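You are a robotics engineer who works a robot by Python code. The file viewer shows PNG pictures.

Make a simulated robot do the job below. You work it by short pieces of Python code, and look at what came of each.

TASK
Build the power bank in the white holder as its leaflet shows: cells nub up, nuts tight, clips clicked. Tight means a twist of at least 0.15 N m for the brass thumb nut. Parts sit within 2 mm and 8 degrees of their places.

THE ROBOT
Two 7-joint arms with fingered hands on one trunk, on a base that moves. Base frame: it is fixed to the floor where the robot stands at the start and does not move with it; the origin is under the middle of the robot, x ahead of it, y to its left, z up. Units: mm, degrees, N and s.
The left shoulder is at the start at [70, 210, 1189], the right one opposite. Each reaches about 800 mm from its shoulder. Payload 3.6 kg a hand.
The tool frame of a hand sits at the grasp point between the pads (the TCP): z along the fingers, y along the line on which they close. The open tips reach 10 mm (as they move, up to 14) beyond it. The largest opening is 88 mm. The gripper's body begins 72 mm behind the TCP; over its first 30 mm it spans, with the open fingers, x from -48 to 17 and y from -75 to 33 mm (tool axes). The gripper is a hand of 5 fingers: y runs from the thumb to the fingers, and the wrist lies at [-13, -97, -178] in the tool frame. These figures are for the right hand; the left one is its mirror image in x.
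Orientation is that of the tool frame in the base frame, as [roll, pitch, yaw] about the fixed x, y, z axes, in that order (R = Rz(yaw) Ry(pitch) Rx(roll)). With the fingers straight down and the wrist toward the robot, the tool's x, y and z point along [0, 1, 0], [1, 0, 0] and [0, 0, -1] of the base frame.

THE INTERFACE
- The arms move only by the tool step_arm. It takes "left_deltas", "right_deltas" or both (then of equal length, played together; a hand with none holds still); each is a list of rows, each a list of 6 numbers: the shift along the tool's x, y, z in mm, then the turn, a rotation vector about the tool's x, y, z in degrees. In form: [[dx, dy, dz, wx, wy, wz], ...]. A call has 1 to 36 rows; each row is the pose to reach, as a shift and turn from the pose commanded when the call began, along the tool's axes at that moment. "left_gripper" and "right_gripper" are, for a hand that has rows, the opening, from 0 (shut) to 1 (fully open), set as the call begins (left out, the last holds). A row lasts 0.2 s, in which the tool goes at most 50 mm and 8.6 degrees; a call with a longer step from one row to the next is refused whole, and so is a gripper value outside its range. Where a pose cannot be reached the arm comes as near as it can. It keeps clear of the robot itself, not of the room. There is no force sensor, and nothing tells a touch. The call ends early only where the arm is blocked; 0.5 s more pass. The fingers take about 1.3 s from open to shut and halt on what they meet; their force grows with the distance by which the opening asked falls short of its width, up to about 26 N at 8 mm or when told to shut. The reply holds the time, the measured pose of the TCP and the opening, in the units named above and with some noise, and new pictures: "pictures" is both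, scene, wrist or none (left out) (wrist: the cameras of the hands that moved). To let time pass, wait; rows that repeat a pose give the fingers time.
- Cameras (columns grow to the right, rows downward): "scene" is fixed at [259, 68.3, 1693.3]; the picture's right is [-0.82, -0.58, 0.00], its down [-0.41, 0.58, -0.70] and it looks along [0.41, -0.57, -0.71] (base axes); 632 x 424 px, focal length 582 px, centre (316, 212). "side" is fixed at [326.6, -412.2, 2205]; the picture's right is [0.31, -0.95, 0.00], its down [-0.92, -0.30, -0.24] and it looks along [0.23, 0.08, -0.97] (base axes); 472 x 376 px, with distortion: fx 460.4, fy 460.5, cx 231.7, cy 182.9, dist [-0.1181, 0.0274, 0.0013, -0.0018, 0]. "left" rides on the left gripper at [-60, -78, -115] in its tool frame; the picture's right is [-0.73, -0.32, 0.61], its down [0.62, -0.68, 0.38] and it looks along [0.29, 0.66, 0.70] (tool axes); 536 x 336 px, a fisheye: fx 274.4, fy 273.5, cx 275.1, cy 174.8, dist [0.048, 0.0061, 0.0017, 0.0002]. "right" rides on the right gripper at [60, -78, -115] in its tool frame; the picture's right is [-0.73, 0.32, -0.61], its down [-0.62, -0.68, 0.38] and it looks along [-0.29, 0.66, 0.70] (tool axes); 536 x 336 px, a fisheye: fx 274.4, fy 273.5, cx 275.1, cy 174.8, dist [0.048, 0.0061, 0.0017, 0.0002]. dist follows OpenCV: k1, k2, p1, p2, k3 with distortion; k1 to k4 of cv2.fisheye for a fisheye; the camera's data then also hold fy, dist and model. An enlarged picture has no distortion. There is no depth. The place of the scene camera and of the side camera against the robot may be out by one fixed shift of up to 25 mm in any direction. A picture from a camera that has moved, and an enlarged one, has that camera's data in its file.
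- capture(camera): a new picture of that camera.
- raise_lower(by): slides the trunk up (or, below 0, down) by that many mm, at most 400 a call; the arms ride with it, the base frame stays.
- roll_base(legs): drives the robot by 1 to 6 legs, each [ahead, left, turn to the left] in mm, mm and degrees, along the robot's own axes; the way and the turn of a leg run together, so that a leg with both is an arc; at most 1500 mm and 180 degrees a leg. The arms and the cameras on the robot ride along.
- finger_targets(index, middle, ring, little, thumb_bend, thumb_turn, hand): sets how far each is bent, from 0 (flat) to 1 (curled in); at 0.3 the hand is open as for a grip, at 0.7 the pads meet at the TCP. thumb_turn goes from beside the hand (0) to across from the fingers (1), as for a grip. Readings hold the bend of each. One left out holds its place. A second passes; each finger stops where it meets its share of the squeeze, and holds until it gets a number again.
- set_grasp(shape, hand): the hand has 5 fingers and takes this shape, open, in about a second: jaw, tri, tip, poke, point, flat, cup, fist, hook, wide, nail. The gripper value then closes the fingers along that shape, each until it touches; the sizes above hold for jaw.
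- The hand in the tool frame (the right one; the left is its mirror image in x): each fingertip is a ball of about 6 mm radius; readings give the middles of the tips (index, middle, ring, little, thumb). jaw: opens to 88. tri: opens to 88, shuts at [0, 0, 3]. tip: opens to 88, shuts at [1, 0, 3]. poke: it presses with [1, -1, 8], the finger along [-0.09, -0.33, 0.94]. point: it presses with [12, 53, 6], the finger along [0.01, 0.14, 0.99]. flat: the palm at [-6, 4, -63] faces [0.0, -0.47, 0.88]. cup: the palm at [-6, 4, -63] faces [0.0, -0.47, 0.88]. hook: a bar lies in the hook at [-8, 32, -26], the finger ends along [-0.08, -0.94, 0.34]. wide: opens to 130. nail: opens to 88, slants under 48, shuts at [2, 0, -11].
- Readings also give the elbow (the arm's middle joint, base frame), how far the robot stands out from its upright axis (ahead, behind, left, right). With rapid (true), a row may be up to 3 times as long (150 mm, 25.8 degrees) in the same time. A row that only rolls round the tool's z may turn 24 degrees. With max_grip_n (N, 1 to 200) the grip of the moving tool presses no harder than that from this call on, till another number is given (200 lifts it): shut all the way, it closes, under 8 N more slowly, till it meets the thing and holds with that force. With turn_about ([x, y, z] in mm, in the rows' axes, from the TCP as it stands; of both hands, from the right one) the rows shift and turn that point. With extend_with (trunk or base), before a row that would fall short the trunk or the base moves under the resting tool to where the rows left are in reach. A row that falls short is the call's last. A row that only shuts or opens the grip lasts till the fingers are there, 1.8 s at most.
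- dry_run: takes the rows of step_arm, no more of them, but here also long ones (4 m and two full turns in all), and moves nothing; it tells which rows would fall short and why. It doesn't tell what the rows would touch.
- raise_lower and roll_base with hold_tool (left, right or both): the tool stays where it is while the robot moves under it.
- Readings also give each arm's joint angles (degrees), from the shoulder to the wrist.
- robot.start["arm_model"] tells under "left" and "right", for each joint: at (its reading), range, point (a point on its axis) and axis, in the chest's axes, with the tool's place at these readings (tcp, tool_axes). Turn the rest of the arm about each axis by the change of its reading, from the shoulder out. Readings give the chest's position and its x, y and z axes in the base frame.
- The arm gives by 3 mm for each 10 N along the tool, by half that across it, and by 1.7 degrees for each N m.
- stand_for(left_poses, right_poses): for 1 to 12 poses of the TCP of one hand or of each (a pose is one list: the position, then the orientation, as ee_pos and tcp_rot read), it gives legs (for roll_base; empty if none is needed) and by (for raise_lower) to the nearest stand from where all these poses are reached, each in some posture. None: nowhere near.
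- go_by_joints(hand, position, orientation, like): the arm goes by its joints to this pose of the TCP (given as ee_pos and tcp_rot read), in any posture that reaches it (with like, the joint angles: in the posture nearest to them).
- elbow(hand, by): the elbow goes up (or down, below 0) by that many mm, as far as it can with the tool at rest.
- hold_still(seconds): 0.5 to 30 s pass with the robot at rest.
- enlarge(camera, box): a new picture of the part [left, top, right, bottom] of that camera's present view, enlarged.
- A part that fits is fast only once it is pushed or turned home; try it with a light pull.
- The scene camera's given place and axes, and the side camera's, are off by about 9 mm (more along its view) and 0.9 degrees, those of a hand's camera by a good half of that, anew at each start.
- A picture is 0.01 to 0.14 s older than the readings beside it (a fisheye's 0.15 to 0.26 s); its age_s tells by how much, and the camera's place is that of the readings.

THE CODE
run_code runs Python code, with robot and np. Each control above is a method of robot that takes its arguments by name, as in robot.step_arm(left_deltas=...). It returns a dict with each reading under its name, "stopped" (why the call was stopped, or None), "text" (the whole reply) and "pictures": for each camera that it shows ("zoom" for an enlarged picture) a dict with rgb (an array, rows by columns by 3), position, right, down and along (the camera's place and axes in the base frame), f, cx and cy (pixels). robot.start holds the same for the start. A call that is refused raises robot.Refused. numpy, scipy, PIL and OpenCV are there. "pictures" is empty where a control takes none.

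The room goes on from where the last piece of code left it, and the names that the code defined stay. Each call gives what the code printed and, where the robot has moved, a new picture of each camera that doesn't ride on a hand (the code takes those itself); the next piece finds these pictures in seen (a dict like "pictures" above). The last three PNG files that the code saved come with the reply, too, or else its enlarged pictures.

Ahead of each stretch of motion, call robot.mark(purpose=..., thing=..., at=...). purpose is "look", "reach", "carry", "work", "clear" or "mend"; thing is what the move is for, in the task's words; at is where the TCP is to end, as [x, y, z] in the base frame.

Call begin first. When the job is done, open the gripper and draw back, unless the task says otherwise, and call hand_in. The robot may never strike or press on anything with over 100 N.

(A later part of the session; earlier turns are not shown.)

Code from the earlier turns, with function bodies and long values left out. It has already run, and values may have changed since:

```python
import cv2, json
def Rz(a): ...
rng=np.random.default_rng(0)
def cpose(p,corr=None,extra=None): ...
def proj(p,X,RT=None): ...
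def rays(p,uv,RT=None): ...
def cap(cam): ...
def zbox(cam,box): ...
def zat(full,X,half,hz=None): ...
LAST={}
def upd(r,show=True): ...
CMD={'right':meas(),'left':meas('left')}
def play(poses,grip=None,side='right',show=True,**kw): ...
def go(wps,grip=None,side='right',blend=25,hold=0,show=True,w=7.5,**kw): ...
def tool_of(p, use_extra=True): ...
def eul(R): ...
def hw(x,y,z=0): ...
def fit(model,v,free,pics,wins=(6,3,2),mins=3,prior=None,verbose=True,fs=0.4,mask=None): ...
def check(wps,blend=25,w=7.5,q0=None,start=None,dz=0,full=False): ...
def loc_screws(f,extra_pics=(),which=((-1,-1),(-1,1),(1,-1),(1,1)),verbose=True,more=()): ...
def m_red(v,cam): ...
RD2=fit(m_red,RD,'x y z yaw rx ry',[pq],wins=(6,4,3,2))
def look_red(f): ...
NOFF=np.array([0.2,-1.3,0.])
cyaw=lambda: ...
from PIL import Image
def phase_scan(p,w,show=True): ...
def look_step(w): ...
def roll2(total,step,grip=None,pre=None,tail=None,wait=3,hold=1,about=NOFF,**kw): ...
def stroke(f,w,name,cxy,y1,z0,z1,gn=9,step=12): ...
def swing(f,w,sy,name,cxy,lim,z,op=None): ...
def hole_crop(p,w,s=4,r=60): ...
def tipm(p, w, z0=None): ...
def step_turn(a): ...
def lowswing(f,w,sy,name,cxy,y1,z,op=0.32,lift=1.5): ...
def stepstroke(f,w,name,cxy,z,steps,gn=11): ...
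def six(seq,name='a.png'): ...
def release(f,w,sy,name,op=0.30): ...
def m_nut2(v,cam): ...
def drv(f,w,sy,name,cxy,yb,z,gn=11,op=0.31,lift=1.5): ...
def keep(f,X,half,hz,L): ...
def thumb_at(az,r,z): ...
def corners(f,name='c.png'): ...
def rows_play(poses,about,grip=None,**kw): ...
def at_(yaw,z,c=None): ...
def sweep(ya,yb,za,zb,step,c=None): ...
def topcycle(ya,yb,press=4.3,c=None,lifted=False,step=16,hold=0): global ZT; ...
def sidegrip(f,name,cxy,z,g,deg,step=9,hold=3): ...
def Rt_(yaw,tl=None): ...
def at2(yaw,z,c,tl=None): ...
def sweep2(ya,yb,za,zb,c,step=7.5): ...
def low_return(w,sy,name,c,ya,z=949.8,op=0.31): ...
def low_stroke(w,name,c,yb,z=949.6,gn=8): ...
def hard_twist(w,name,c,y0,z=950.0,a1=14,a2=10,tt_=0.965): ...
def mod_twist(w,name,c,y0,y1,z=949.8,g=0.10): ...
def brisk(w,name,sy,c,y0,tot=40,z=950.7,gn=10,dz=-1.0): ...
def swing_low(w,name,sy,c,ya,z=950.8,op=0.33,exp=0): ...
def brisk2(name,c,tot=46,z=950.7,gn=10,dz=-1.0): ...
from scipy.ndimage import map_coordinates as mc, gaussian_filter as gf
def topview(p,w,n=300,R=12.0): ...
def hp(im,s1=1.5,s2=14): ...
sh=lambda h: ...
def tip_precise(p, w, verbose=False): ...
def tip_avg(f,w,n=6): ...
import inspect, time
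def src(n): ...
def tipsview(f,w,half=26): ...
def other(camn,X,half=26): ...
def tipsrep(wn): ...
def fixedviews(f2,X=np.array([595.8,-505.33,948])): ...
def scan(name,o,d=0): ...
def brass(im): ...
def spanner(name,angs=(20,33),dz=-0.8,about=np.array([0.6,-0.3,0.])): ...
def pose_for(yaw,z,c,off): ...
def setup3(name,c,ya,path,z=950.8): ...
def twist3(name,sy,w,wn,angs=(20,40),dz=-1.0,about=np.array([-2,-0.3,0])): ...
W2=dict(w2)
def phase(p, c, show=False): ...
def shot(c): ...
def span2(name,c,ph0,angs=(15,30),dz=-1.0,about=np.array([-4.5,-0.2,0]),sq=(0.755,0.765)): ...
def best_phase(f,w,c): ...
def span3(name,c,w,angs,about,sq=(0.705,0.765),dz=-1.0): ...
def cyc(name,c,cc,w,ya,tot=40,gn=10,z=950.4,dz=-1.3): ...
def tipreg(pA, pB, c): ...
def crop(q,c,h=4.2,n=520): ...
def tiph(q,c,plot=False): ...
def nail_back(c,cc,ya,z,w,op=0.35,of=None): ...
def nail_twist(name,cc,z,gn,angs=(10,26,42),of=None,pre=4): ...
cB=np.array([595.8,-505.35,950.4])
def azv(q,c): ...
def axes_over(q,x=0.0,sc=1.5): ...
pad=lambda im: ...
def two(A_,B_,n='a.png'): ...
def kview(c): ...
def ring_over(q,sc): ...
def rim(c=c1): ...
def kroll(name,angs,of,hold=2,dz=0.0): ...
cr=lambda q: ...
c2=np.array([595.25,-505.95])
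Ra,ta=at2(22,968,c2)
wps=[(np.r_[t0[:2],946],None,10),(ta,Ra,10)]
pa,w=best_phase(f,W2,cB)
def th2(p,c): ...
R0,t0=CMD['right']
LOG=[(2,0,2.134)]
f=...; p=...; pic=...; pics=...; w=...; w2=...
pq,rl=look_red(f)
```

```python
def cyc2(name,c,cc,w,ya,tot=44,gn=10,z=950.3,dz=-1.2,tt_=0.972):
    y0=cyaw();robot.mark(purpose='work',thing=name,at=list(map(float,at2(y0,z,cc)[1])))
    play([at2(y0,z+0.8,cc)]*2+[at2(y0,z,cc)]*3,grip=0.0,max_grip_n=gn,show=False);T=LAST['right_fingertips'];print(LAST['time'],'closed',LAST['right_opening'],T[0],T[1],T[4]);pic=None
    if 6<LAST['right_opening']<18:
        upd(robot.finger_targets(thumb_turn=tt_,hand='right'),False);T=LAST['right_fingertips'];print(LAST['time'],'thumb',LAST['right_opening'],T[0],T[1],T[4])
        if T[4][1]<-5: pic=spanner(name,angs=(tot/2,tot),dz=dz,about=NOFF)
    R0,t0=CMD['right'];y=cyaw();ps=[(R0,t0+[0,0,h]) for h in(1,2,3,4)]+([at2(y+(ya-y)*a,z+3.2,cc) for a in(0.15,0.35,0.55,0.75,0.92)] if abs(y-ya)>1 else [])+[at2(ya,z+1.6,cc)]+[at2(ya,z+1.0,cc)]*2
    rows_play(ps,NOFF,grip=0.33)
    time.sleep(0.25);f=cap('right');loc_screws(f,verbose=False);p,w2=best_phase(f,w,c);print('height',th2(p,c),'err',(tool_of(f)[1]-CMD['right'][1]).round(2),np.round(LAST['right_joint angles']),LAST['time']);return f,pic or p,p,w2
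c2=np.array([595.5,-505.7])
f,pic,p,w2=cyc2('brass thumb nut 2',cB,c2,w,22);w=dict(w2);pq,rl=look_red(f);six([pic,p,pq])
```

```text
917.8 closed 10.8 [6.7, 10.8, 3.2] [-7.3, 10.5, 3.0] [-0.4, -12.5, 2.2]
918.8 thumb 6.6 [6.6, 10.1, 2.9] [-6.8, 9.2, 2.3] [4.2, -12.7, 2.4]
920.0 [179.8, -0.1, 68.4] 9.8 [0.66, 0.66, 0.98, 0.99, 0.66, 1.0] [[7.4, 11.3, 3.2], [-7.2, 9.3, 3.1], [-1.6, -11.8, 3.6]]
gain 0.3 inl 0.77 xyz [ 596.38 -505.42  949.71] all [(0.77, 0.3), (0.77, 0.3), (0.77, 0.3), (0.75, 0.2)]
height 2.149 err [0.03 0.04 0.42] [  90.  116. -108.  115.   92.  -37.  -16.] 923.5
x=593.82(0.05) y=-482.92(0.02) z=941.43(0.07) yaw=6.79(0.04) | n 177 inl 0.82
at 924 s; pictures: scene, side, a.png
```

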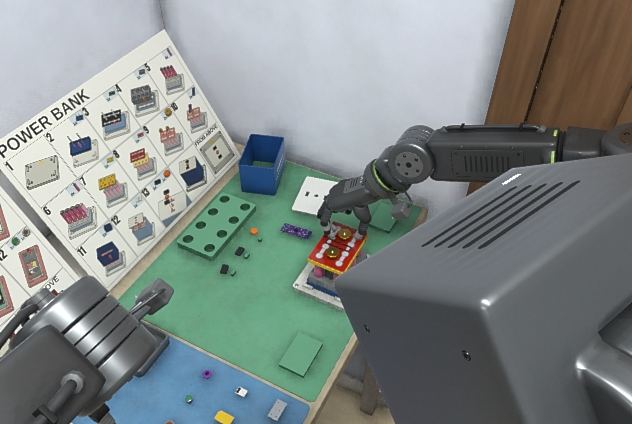

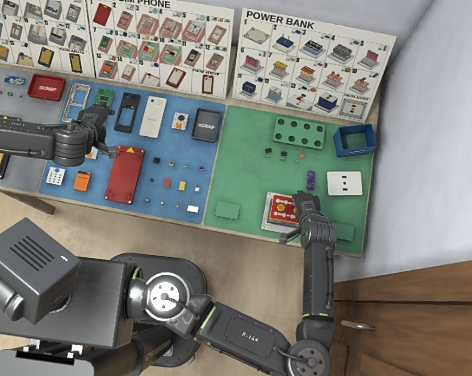

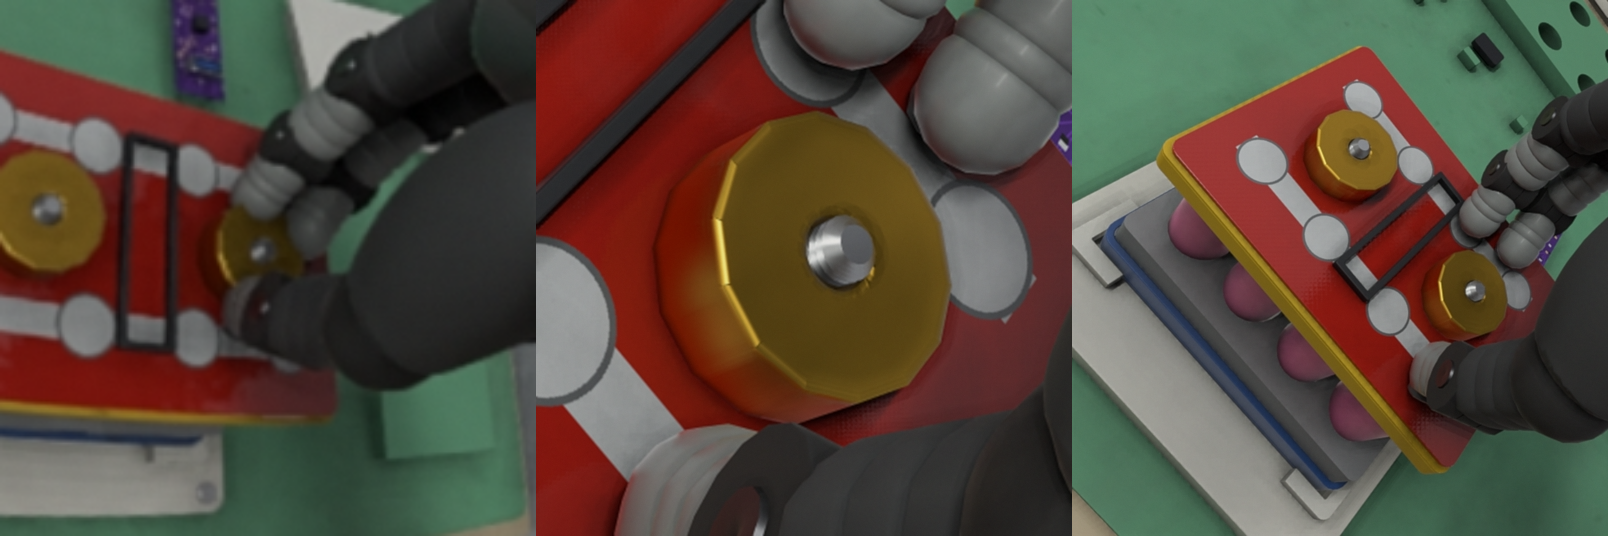

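```python
def tiph3(q,c):
    o=cpose(q)[1];u=(c-o)[:2];u/=np.linalg.norm(u);v=np.array([-u[1],u[0]]);cot=(o[2]-c[2])/np.linalg.norm((c-o)[:2])
    im=q['rgb'].astype(np.float32)
    def samp(s,t):
        P=np.c_[c[0]+s.ravel()*u[0]+t.ravel()*v[0],c[1]+s.ravel()*u[1]+t.ravel()*v[1],np.full(s.size,c[2])];uv=proj(q,P)
        return np.stack([mc(im[...,k],[uv[:,1],uv[:,0]],order=3).reshape(s.shape) for k in range(3)],-1)
    s=np.arange(-5,6,0.02);t=np.arange(-3.5,3.51,0.05);S,T=np.meshgrid(s,t);U=gf(samp(S,T),(1,2,0))
    grey=U[...,2]/(U[...,0]+3)>0.8;tc=(T[grey]).mean();sa=np.percentile(S[grey],0.3)
    # outer rim of the top face on the far side (two full facets) and hole edge on the near side (two full facets)
    def ring(c0,r0,angs,half,ch,sg):
        rr=np.arange(-half,half,0.01);A_,R2=np.meshgrid(np.radians(angs),r0+rr);V_=gf(ch(samp(c0[0]+R2*np.cos(A_),c0[1]+R2*np.sin(A_))),(4,0));G=sg*np.gradient(V_,axis=0);j=G.argmax(0)
        e=[((r0+rr)[max(0,k-15):k+16]*np.clip(G[max(0,k-15):k+16,i],0,None)**2).sum()/(np.clip(G[max(0,k-15):k+16,i],0,None)**2).sum() for i,k in enumerate(j)];return np.array(e)
    a=180+np.linspace(-25.7,25.7,41);c0=(sa+2.5,tc);e=ring(c0,2.5,a,0.7,lambda U:U[...,2],-1);sh=np.mean(c0[0]+e*np.cos(np.radians(a)))
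    sb=np.percentile(S[grey],99.7);c1_=(sb-1.4,tc);a2=180+np.linspace(-40,40,41);e2=ring(c1_,1.4,a2,0.5,lambda U:U.mean(-1),1);st=np.mean(c1_[0]+e2*np.cos(np.radians(a2)))
    return round(st-sh,3),round((st-sh-1.63)*cot,3),round(cot,3)
for n,q in(('before',pa),('+21.7,+0.4',pics[1]),('same',pics[3]),('12.1?',pics[5]),('now',p)): print(n,tiph3(q,cB))
for i in range(3):
    q=zat(f,cB-[0,0,3]+np.r_[rng.uniform(-1,1,2),0],17,5);q['extra']=f['extra'];print(tiph3(q,cB))
Image.fromarray(np.hstack([crop(q,cB+[0.3,0,0],h=3.8) for q in(pa,pics[3],p)])).save('b.png')
```

```text
before (np.float64(3.354), np.float64(2.017), np.float64(1.17))
+21.7,+0.4 (np.float64(3.368), np.float64(2.031), np.float64(1.168))
same (np.float64(3.33), np.float64(2.015), np.float64(1.185))
12.1? (np.float64(3.449), np.float64(2.103), np.float64(1.156))
now (np.float64(3.441), np.float64(2.129), np.float64(1.176))
(np.float64(3.444), np.float64(2.133), np.float64(1.176))
(np.float64(3.375), np.float64(2.052), np.float64(1.176))
(np.float64(3.395), np.float64(2.076), np.float64(1.176))
at 924 s; pictures: b.png
```

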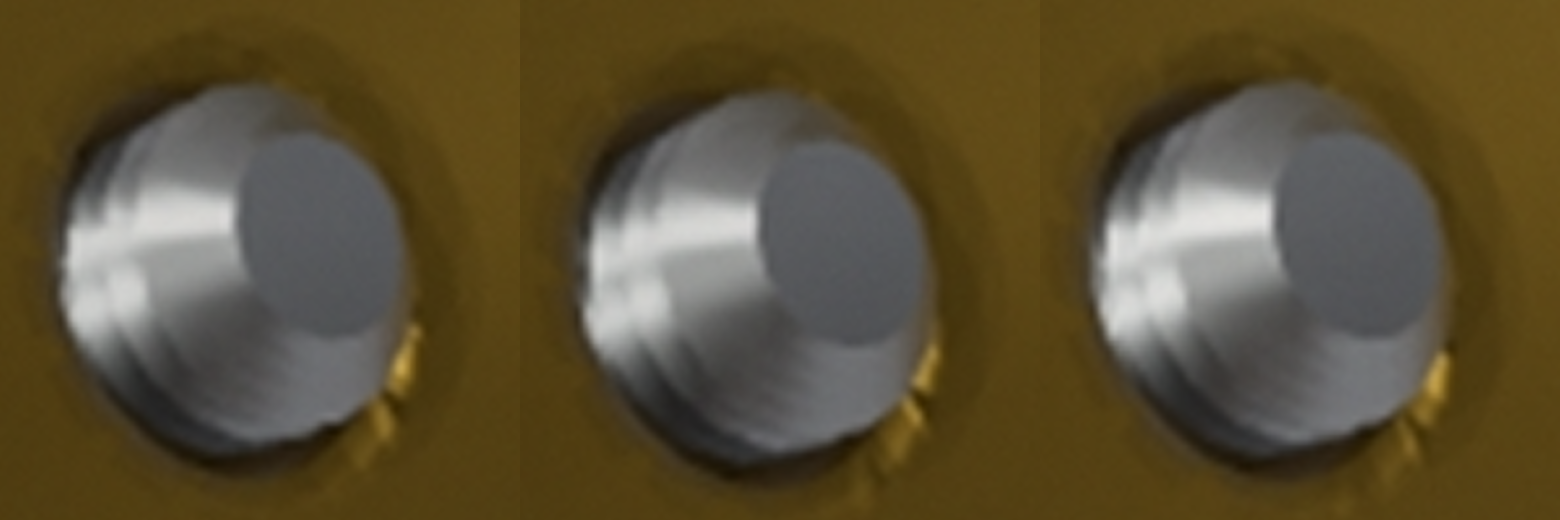

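```python
def cyc3(name,c,cc,w,ya,tot=44,gn=13,g=0.03,z=950.2,dz=-1.3,back=True):
    y0=cyaw();R0,t0=CMD['right'];d=at2(y0,z,cc)[1]-t0;robot.mark(purpose='work',thing=name,at=list(map(float,t0+d)))
    L=lambda h:list(map(float,R0.T@(d+[0,0,h])))
    rows=[L(0.8)+[0,0,0.]]*2+[L(0.3)+[0,0,0.],L(0)+[0,0,0.],L(dz/2)+[0,0,0.],L(dz)+[0,0,0.],L(dz)+[0,0,tot/2],L(dz)+[0,0,float(tot)]]
    r=robot.step_arm(right_deltas=rows,right_gripper=float(g),max_grip_n=gn,turn_about=list(map(float,NOFF)),pictures='wrist');upd(r,False)
    R=R0@Rz(tot);CMD['right']=(R,t0+R0@NOFF+d+[0,0,dz]-R@NOFF);T=LAST['right_fingertips']
    print(LAST['time'],'open',LAST['right_opening'],T[0],T[1],T[4]);pic=dict(rgb=r['pictures']['right']['rgb'][130:330,170:370])
    R0,t0=CMD['right'];y=cyaw();ps=[(R0,t0+[0,0,h]) for h in(1,2,3,4)]+[at2(y+(ya-y)*a,z+3.2,cc) for a in(0.15,0.35,0.55,0.75,0.92)]+[at2(ya,z+1.6,cc)]+[at2(ya,z+1.0,cc)]*2
    rows_play(ps,NOFF,grip=0.33)
    time.sleep(0.25);f=cap('right');loc_screws(f,verbose=False);p,w2=best_phase(f,w,c);print('height',th2(p,c),'phase %.1f'%(w2['yaw']%(360/14)),'err',(tool_of(f)[1]-CMD['right'][1]).round(2),np.round(LAST['right_joint angles']),LAST['time']);return f,pic,p,w2
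c2=np.array([595.5,-505.7]);P2=[pa,pics[3],p]
f,pic,p,w2=cyc3('brass thumb nut 2',cB,c2,w,22);w=dict(w2);P2.append(p);pq,rl=look_red(f);six([pic,p,pq])
```

```text
930.5 open 30.2 [7.1, 19.6, 2.7] [-7.1, 21.4, 2.7] [-2.6, -22.6, 1.9]
gain -0.1 inl 0.84 xyz [ 596.33 -505.42  949.79] all [(0.84, -0.1), (0.84, -0.0), (0.84, -0.0), (0.78, -0.0)]
height 2.15 phase 5.7 err [ 0.53 -0.18 -0.2 ] [  90.  116. -108.  116.   91.  -37.  -15.] 933.2
x=593.66(0.05) y=-482.90(0.02) z=941.64(0.07) yaw=6.68(0.04) | n 184 inl 0.76
at 933 s; pictures: scene, side, a.png
```

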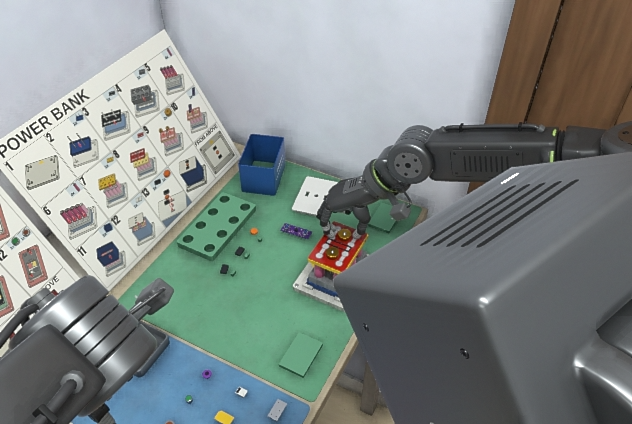

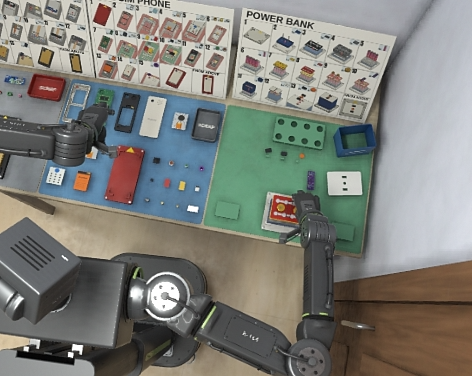

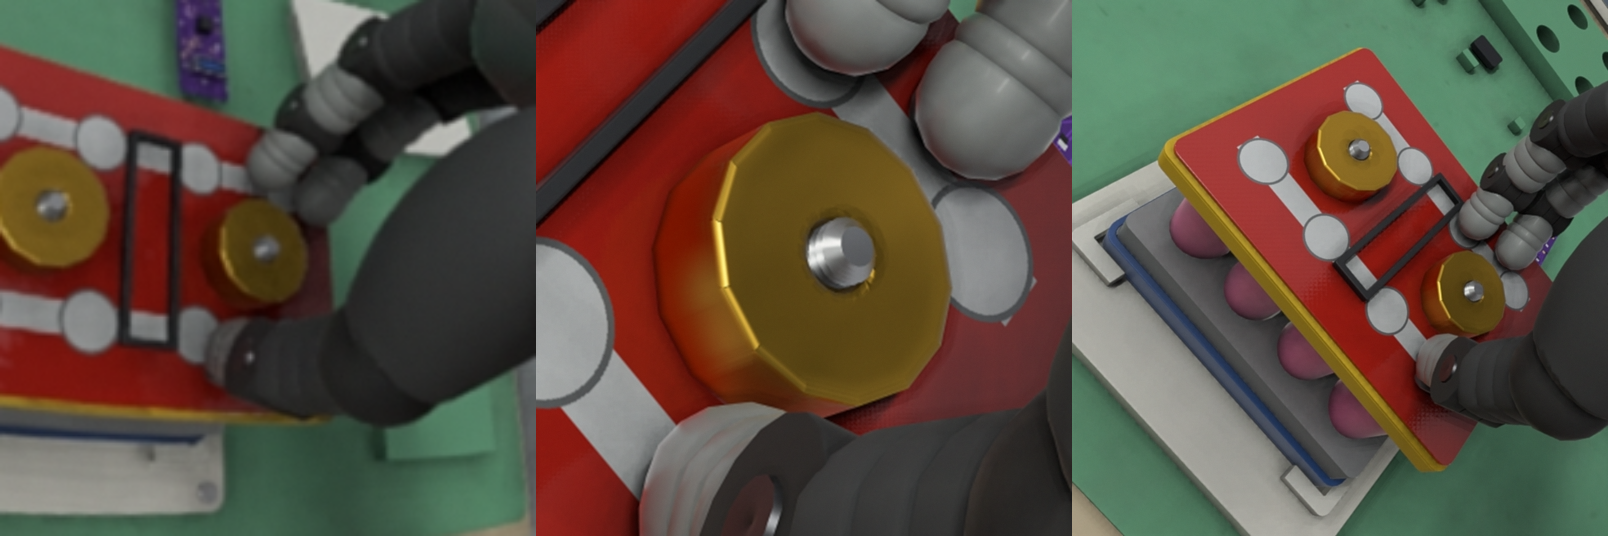

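```python
cN=np.array([596.0,-505.4])
robot.mark(purpose='look',thing='twist on the brass thumb nut',at=list(map(float,pose_for(22,952.4,cN,(11,-21.5))[1])))
play([pose_for(22,953.5,cN,o) for o in((3,0),(10,-3),(17,-10),(20,-17),(19.5,-21.5))]+[pose_for(22,952.4,cN,(19.5,-21.5))]*3,show=False)
def thumbpic():
    time.sleep(0.25);f=cap('right');loc_screws(f,verbose=False);z=zbox('right',[225,215,305,295]);z['extra']=f['extra'];Rt,tt=tool_of(f)
    pq=zat(f,hw(0,0,71),62,5);pq['extra']=f['extra'];r=fit(m_red,RD2,'x y z yaw rx ry',[pq],wins=(14,8,5,3,2))
    print(LAST['time'],'nut in tool',(Rt.T@(np.r_[cN,950.2]-tt)).round(2),'yaw %.2f'%(eul(Rt)[2]-90),LAST['right_fingertips'][4]);return f,z,pq,r
f0,z0,pq0,r0_=thumbpic()
play([pose_for(22,952.4,cN,(x,-21.5)) for x in(17.5,15,12.5,11,11,11)],show=False)
f1,z1,pq1,r1_=thumbpic();six([z0,z1,pq1])
```

```text
x=593.56(0.03) y=-482.72(0.02) z=941.66(0.06) yaw=6.89(0.05) rx=-0.20(0.10) ry=-0.24(0.10) | n 229 inl 0.90
935.1 nut in tool [ 19.64 -21.68   1.03] yaw 22.07 [-0.4, -21.1, 1.9]
x=593.53(0.03) y=-482.92(0.02) z=941.64(0.06) yaw=6.72(0.05) rx=-0.24(0.10) ry=-0.31(0.09) | n 224 inl 0.86
937.0 nut in tool [ 12.17 -21.56   1.08] yaw 22.08 [-1.3, -21.2, 1.8]
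at 938 s; pictures: scene, side, a.png
```

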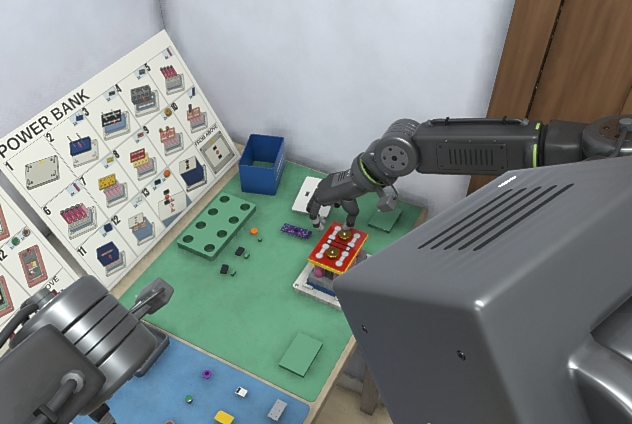

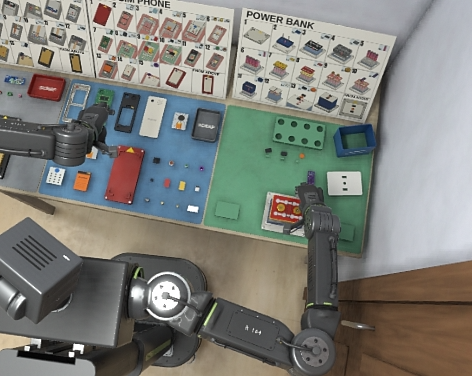

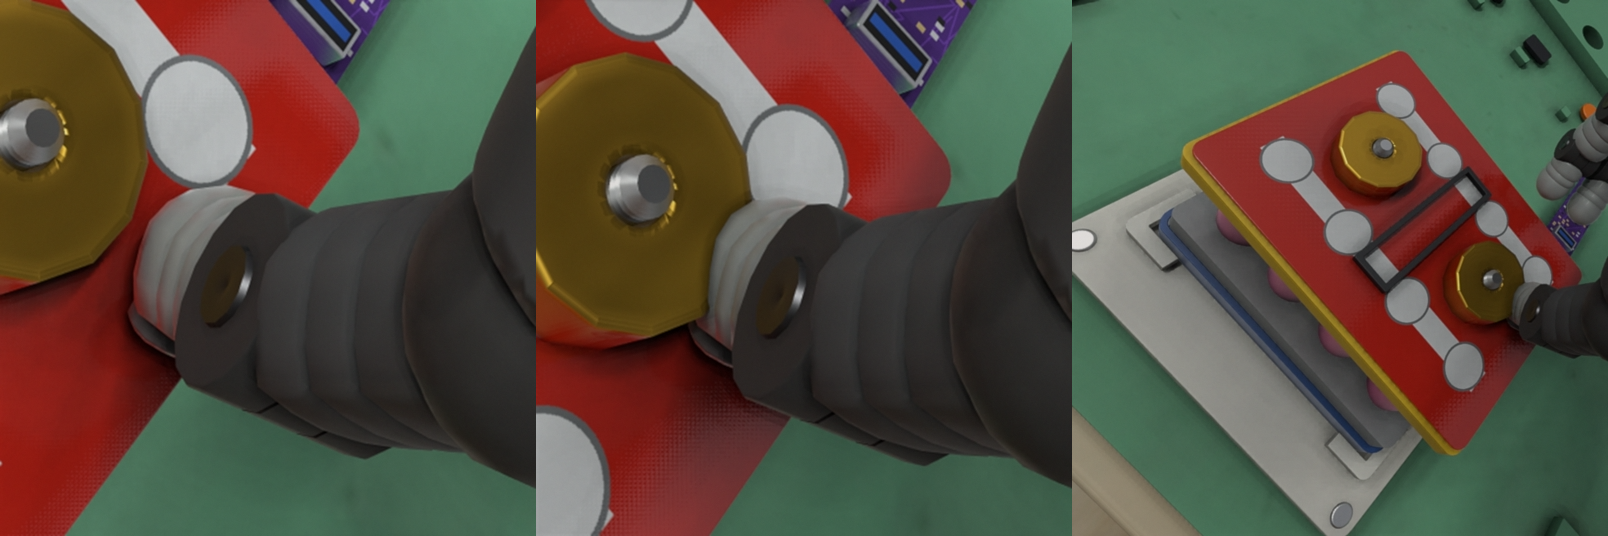

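```python
play([pose_for(22,952.4,cN,(x,-21.5)) for x in(9,7.5,7.5,7.5)],show=False)
f2,z2,pq2,r2_=thumbpic()
def tshift(za,zb):
    g=lambda q:cv2.cvtColor(q['rgb'],cv2.COLOR_RGB2GRAY).astype(np.float32);ga,gb=g(za),g(zb);H_,W_=ga.shape;s=W_/536
    x0,y0,x1,y1=[int(v) for v in(185*s,235*H_/536,265*s,335*H_/536)];T=ga[y0:y1,x0:x1];M=cv2.matchTemplate(gb,T,cv2.TM_CCOEFF_NORMED);j,i=np.unravel_index(M.argmax(),M.shape)
    Rt,tt=tool_of(f0);P=tt+Rt@[6,-28,-10];a=proj(za,P+Rt@[-1,0,0])[0]-proj(za,P)[0];d=np.array([i-x0,j-y0]);return round(d@a/(a@a),2),round(float(M.max()),2)
print(z0['rgb'].shape,tshift(z0,z1),tshift(z0,z2));six([z1,z2,pq2])
```

```text
x=593.50(0.03) y=-482.97(0.02) z=941.64(0.06) yaw=6.64(0.05) rx=-0.26(0.10) ry=-0.33(0.09) | n 218 inl 0.89
942.4 nut in tool [  8.88 -22.01   1.44] yaw 22.14 [-3.3, -20.5, 1.6]
(536, 536, 3) (np.float64(1.67), 0.97) (np.float64(2.3), 0.93)
at 943 s; pictures: scene, side, a.png
```

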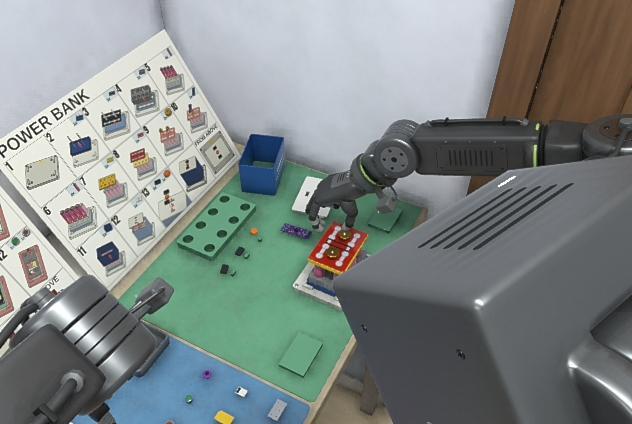

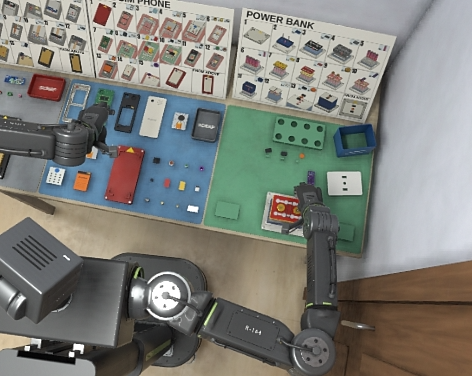

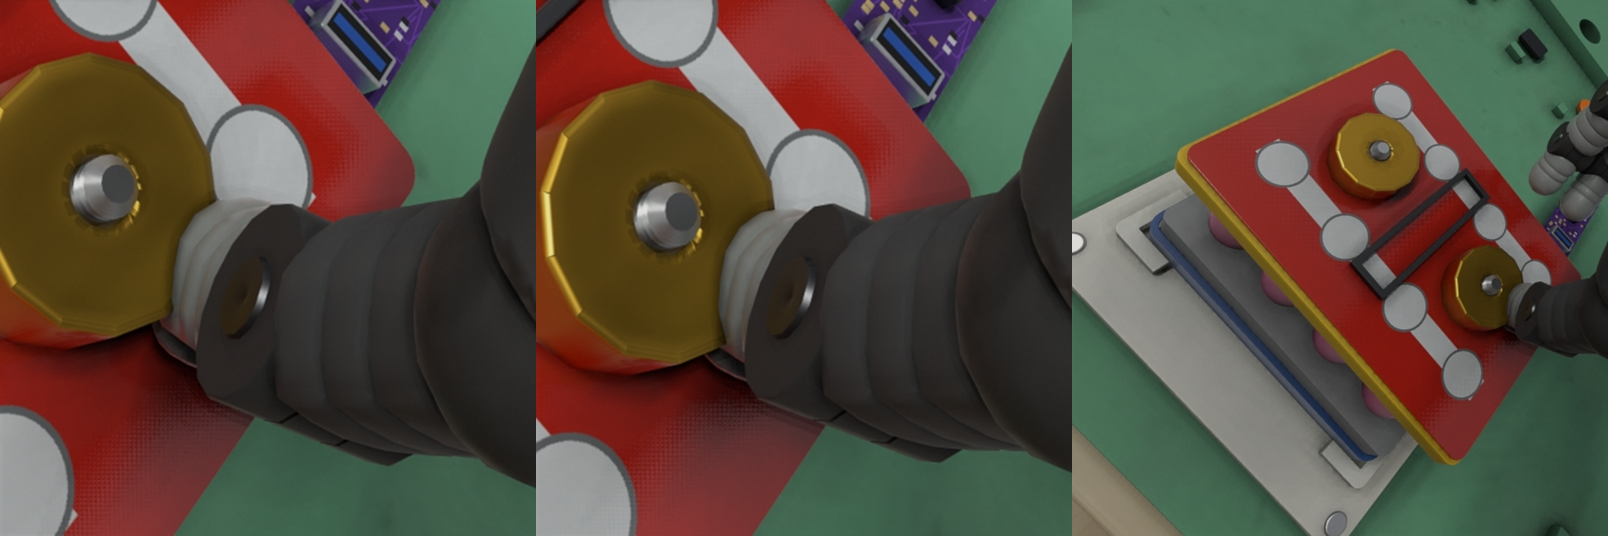

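```python
robot.mark(purpose='reach',thing='brass thumb nut 2',at=[588.,-518.,940.])
play([pose_for(22,z,cN,(x,y)) for x,y,z in((13,-21.5,952.6),(18,-21,955),(18,-16,962),(17,-8,966),(16,0,967))],show=False)
upd(robot.finger_targets(index=1.0,middle=1.0,ring=1.0,little=1.0,thumb_bend=0.22,thumb_turn=1.0,hand='right'),False)
OFC=(14.5,16.0)
play([pose_for(20,z,cN,o) for o,z in(((15,8),966),((14.5,15),962),(OFC,954),(OFC,946),(OFC,941),(OFC,941),(OFC,941))],show=False);print(LAST['right_bend'],LAST['right_fingertips'],np.round(LAST['right_joint angles']))
time.sleep(0.3);f=cap('right');loc_screws(f,verbose=False);Rt,tt=tool_of(f);X=tt+Rt@[4,12,-22]
g=cap('scene');qa=zat(g,X,30,12);qb=zat(f,X,26,12);qb['extra']=f['extra']
two(axes_over(qa,12.0,1.6),axes_over(qb,12.0,1.45));print(tt,tt-CMD['right'][1],qa['rgb'].shape,qb['rgb'].shape)
```

```text
[0.86, 0.92, 1.0, 1.0, 0.3, 0.98] [[3.2, -15.1, -22.9], [-8.1, -15.5, -36.1], [-20.5, -8.3, -52.0], [-30.0, -8.1, -55.6], [0.8, -55.0, -0.9]] [  91.  118. -110.  114.   92.  -36.  -18.]
[ 586.11 -524.62  939.46] [ 0.19 -0.12 -1.54] (424, 632, 3) (536, 536, 3)
at 947 s; pictures: scene, side, a.png
```

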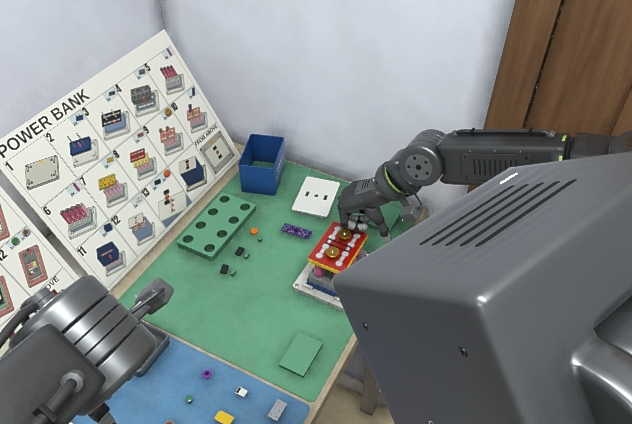

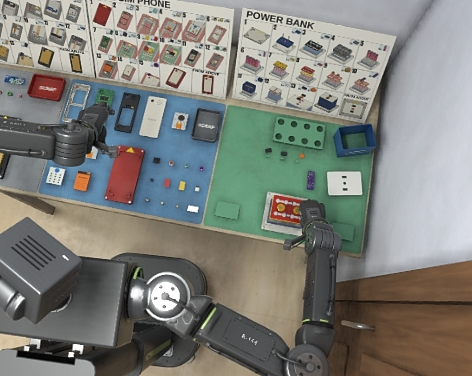

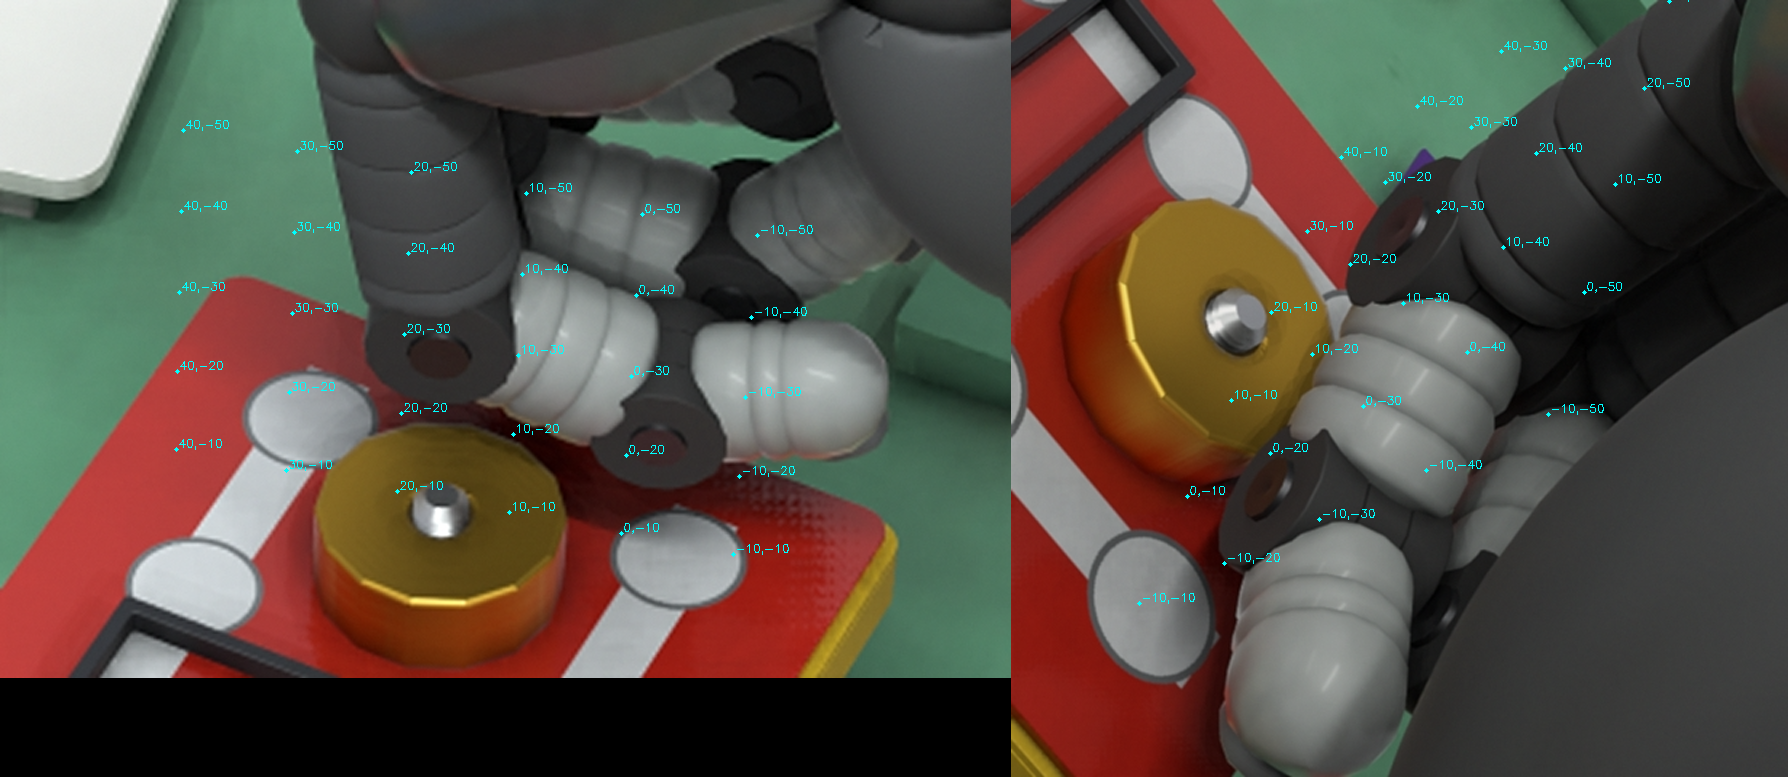

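```python
R0,t0=CMD['right'];play([(R0,t0+[0,0,1.0])],max_grip_n=200,show=False)
upd(robot.finger_targets(index=1.0,middle=1.0,hand='right'),False);print(LAST['time'],LAST['right_bend'],LAST['right_fingertips'])
time.sleep(0.3);f=cap('right');loc_screws(f,verbose=False);Rt,tt=tool_of(f);X=tt+Rt@[4,12,-22]
g=cap('scene');qa=zat(g,X,30,12);qb=zat(f,X,26,12);qb['extra']=f['extra']
two(axes_over(qa,12.0,1.6),axes_over(qb,12.0,1.45));print(tt,tt-CMD['right'][1])
```

```text
949.4 [0.99, 1.0, 1.0, 1.0, 0.3, 0.98] [[5.4, -5.2, -48.5], [-8.4, -5.6, -47.8], [-20.5, -8.3, -52.0], [-30.0, -8.1, -55.6], [0.8, -55.0, -0.9]]
[ 585.83 -524.48  940.89] [-0.09  0.01 -1.11]
at 949 s; pictures: scene, side, a.png
```

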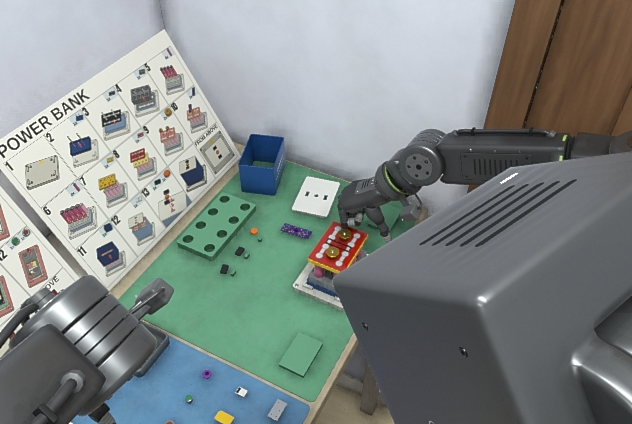

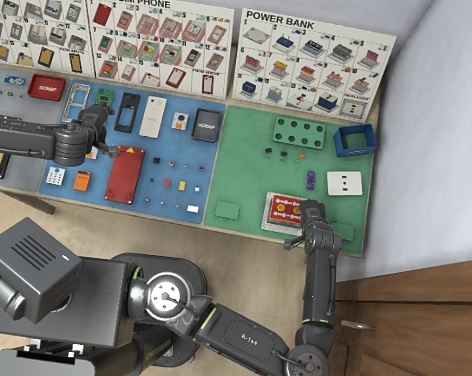

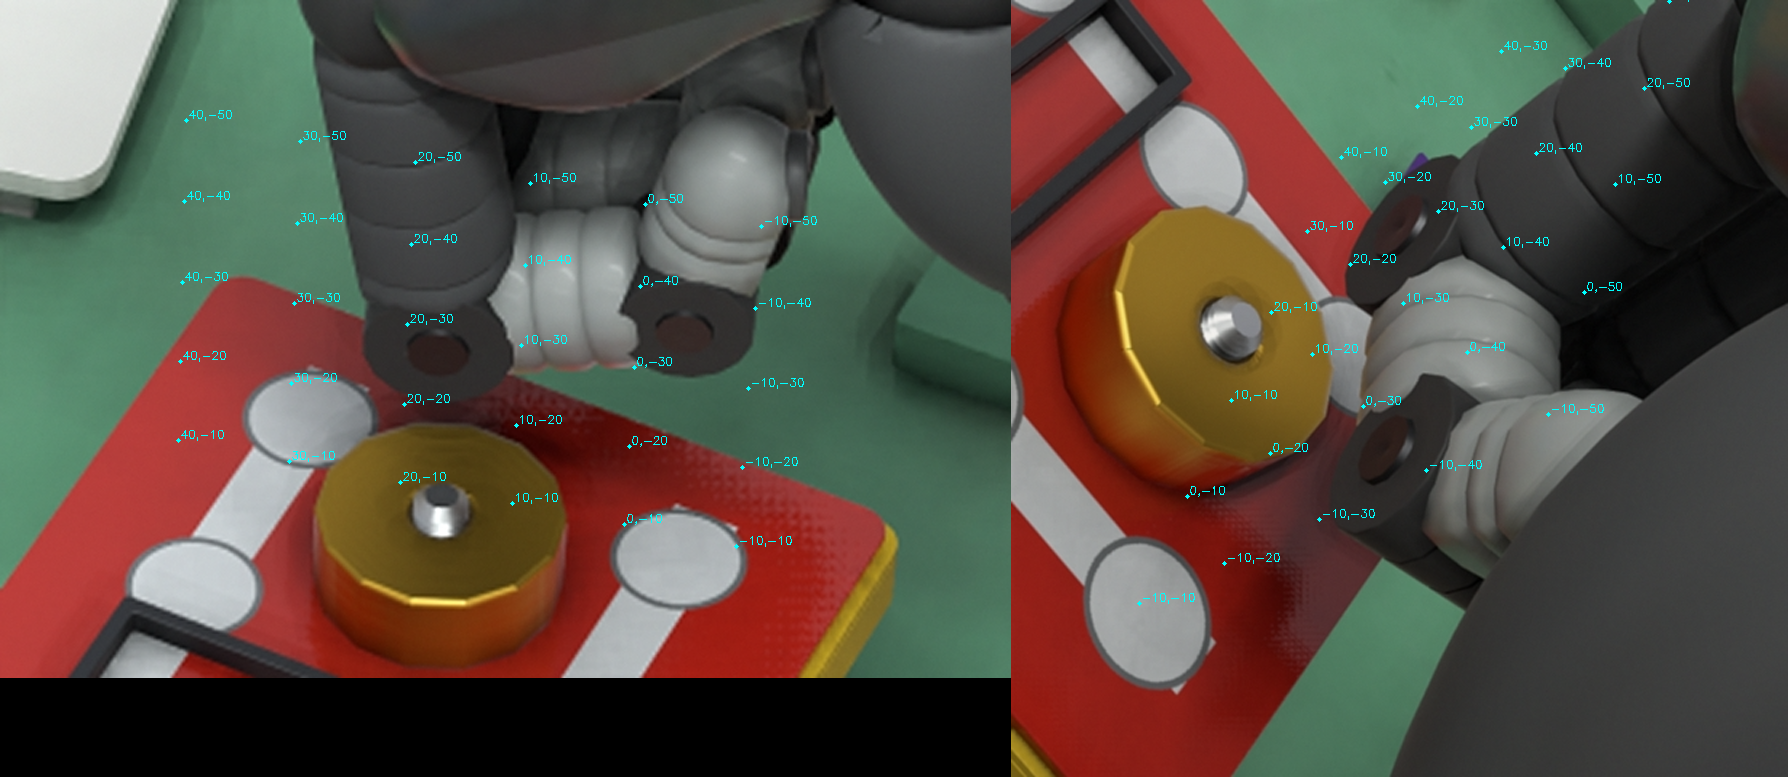

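```python
def tri2(pairs):
    A_=np.zeros((3,3));b_=np.zeros(3);L=[]
    for q,uv in pairs:
        o,d=rays(q,np.array([uv],float));d=d[0]/np.linalg.norm(d[0]);M=np.eye(3)-np.outer(d,d);A_+=M;b_+=M@o;L.append((o,M))
    X=np.linalg.solve(A_,b_);return X,[round(float(np.linalg.norm(M@(X-o))),2) for o,M in L]
for n,a,b in(('PIP',(438,353),(390,232)),('DIP',(685,329),(378,447)),('post tip',(441,495),(234,324))):
    X,e=tri2([(qa,np.array(a)/1.6),(qb,np.array(b)/1.45)]);print(n,X.round(1),(Rt.T@(X-tt)).round(1),e)
```

```text
PIP [ 597.  -505.8  969.6] [ 13.6  16.9 -28.8] [0.07, 0.07]
DIP [ 578.4 -515.9  974.3] [ 10.5  -4.  -33.5] [0.57, 0.57]
post tip [ 595.9 -505.7  952.4] [ 14.2  15.9 -11.5] [0.18, 0.18]
at 949 s; pictures: none, as the robot has not moved
```

```python
OFC=(15.0,17.0);cN=np.array([595.9,-505.6])
robot.mark(purpose='work',thing='brass thumb nut 2',at=list(map(float,pose_for(20,922,cN,OFC)[1])))
play([pose_for(20,z,cN,OFC) for z in(937,932,928.5,925,922,922,922)],show=False)
def cview(c,w):
    time.sleep(0.25);f=cap('right');loc_screws(f,verbose=False);Rt,tt=tool_of(f);e=tt-CMD['right'][1]
    print(LAST['time'],'tool z %.2f'%tt[2],'err tool-axes',(Rt.T@e).round(2),'rot',eul(Rt).round(2),'nut in tool',(Rt.T@(c-tt)).round(1),LAST['right_bend'][:2],LAST['right_fingertips'][0])
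    p,w2=best_phase(f,w,c);pq=zat(f,hw(0,0,71),62,5);pq['extra']=f['extra'];r=fit(m_red,RD2,'x y z yaw rx ry',[pq],wins=(14,8,5,3,2));return f,p,w2,pq,r
cB=np.array([595.9,-505.5,950.2])
f,p,w2,pq,r=cview(cB,w);qa=zat(cap('scene'),cB+[0,0,2],20,8);six([cr(qa),p,pq])
```

```text
951.4 tool z 927.18 err tool-axes [ 0.6   0.52 -5.18] rot [179.01   0.17 110.  ] nut in tool [ 14.4  17.  -22.8] [1.0, 1.0] [4.0, -3.7, -47.8]
gain 0.2 inl 0.69 xyz [ 595.49 -505.33  950.7 ] all [(0.69, 0.2), (0.69, 0.2), (0.69, 0.3), (0.64, 0.1)]
x=593.56(0.06) y=-482.98(0.02) z=941.63(0.05) yaw=6.66(0.05) rx=-0.10(0.07) ry=-0.29(0.05) | n 203 inl 0.83
at 951 s; pictures: scene, side, a.png
```

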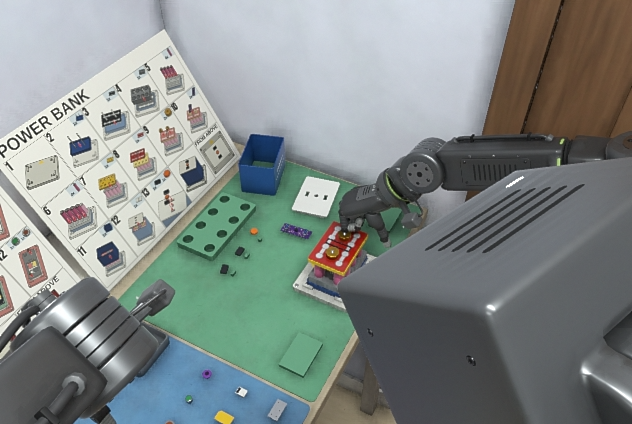

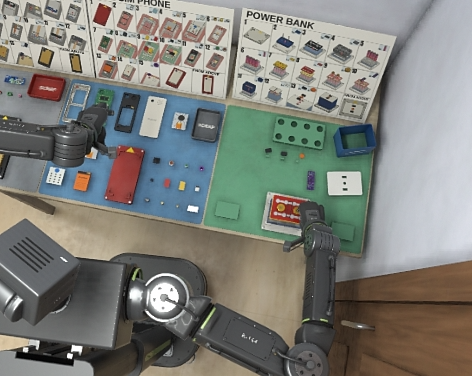

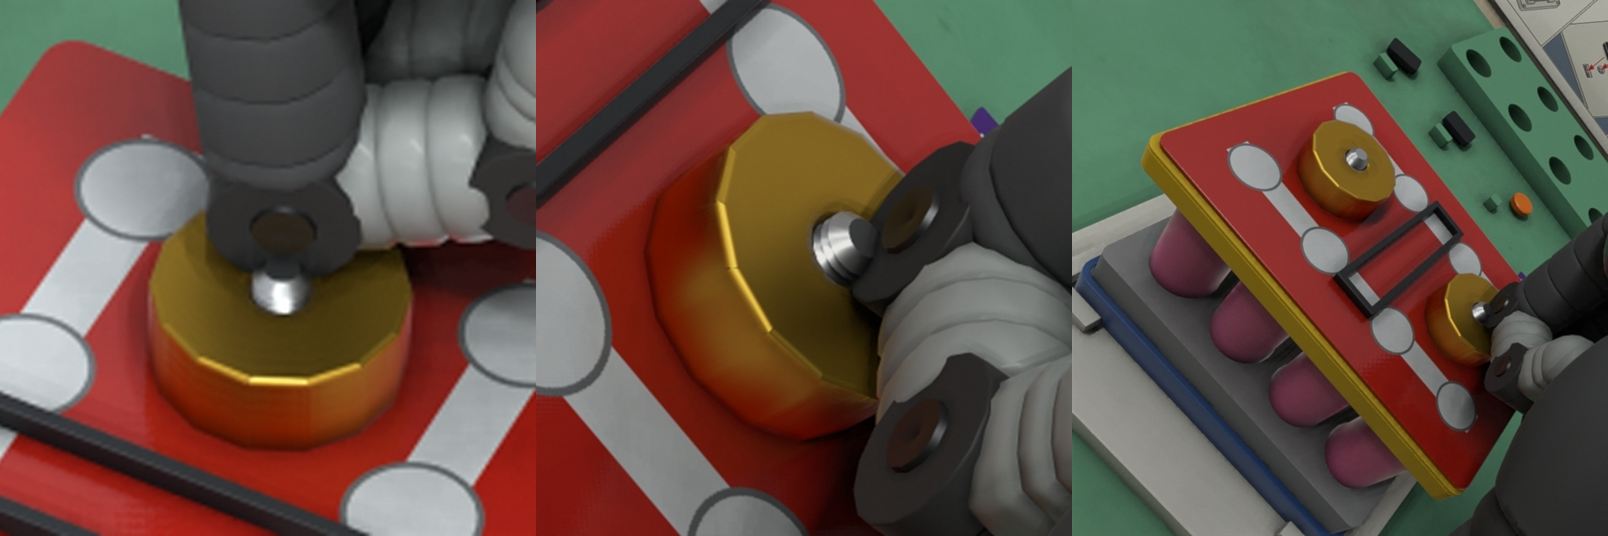

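```python
w=dict(w2);R0,t0=CMD['right'];robot.mark(purpose='work',thing='brass thumb nut 2',at=list(map(float,pose_for(8,914.5,cN,OFC)[1])))
play([pose_for(20,z,cN,OFC) for z in(918,914.5,914.5)]+[pose_for(y,914.5,cN,OFC) for y in(15,8,8,8)],show=False)
f,p,w2,pq,r=cview(cB,w);qa=zat(cap('scene'),cB+[0,0,2],20,8);six([cr(qa),p,pq])
```

```text
953.4 tool z 926.64 err tool-axes [  2.19   4.95 -12.02] rot [178.64  -0.09  98.34] nut in tool [ 12.9  13.  -23.2] [1.0, 1.0] [6.7, -4.8, -50.0]
gain -0.8 inl 0.9 xyz [ 596.43 -504.92  950.5 ] all [(0.9, -0.8), (0.85, -0.7), (0.85, -0.7), (0.61, 20.8)]
x=594.00(0.05) y=-482.61(0.02) z=941.71(0.06) yaw=6.77(0.05) rx=-0.42(0.07) ry=0.10(0.06) | n 203 inl 0.85
at 953 s; pictures: scene, side, a.png
```

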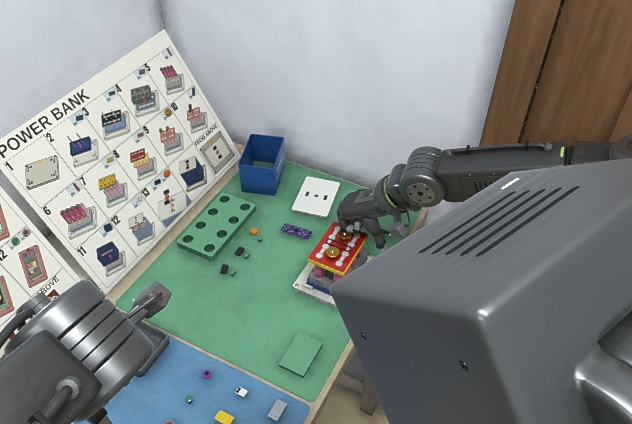

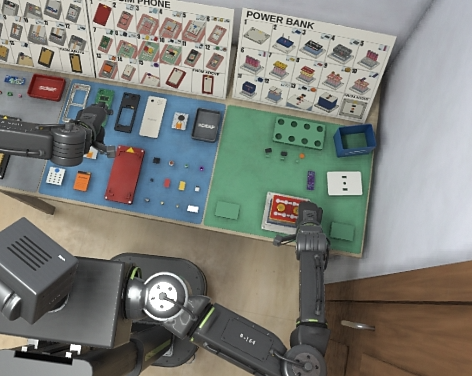

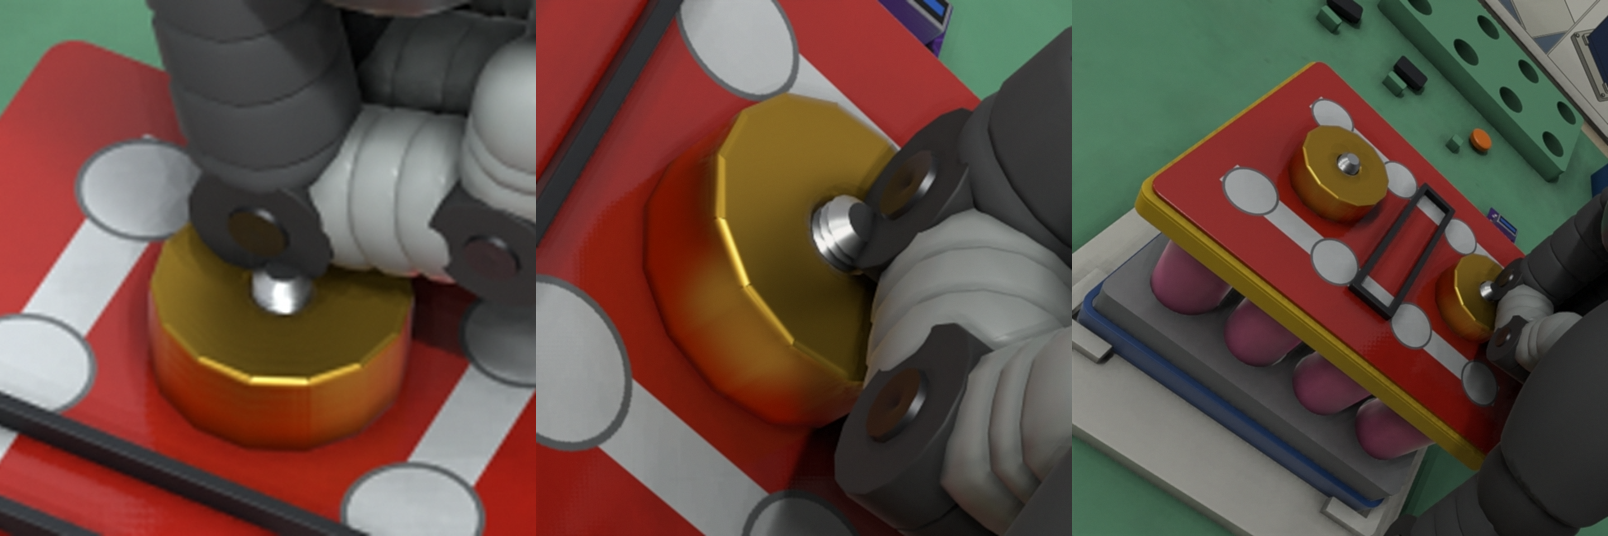

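```python
R0,t0=CMD['right'];t1=t0+R0@[-1.5,-6,0];robot.mark(purpose='work',thing='brass thumb nut 2',at=list(map(float,t1)))
r_=play([(R0,t1)],show=False,pictures='scene');g=r_['pictures']['scene'];print(LAST['time'],R0.T@(np.array(LAST['right_ee_pos'])-t1))
q0=zat(cap('scene'),cB+[0,0,2],20,8)
upd(robot.hold_still(seconds=0.5),False)
f,p,w2,pq,r=cview(cB,w);qa=zat(cap('scene'),cB+[0,0,2],20,8);six([cr(q0),cr(qa),p])
```

```text
954.2 [  2.03   4.51 -13.3 ]
954.7 tool z 927.46 err tool-axes [  3.76   7.28 -12.75] rot [178.45  -0.17  98.1 ] nut in tool [ 12.9  16.7 -22.3] [1.0, 1.0] [5.7, -3.5, -49.6]
gain -0.7 inl 0.79 xyz [ 595.94 -505.35  950.98] all [(0.79, -0.7), (0.78, -0.8), (0.76, -0.5), (0.72, -0.8)]
x=593.55(0.06) y=-483.03(0.02) z=942.26(0.06) yaw=6.60(0.05) rx=-0.33(0.07) ry=-0.06(0.06) | n 204 inl 0.81
at 955 s; pictures: scene, side, a.png
```

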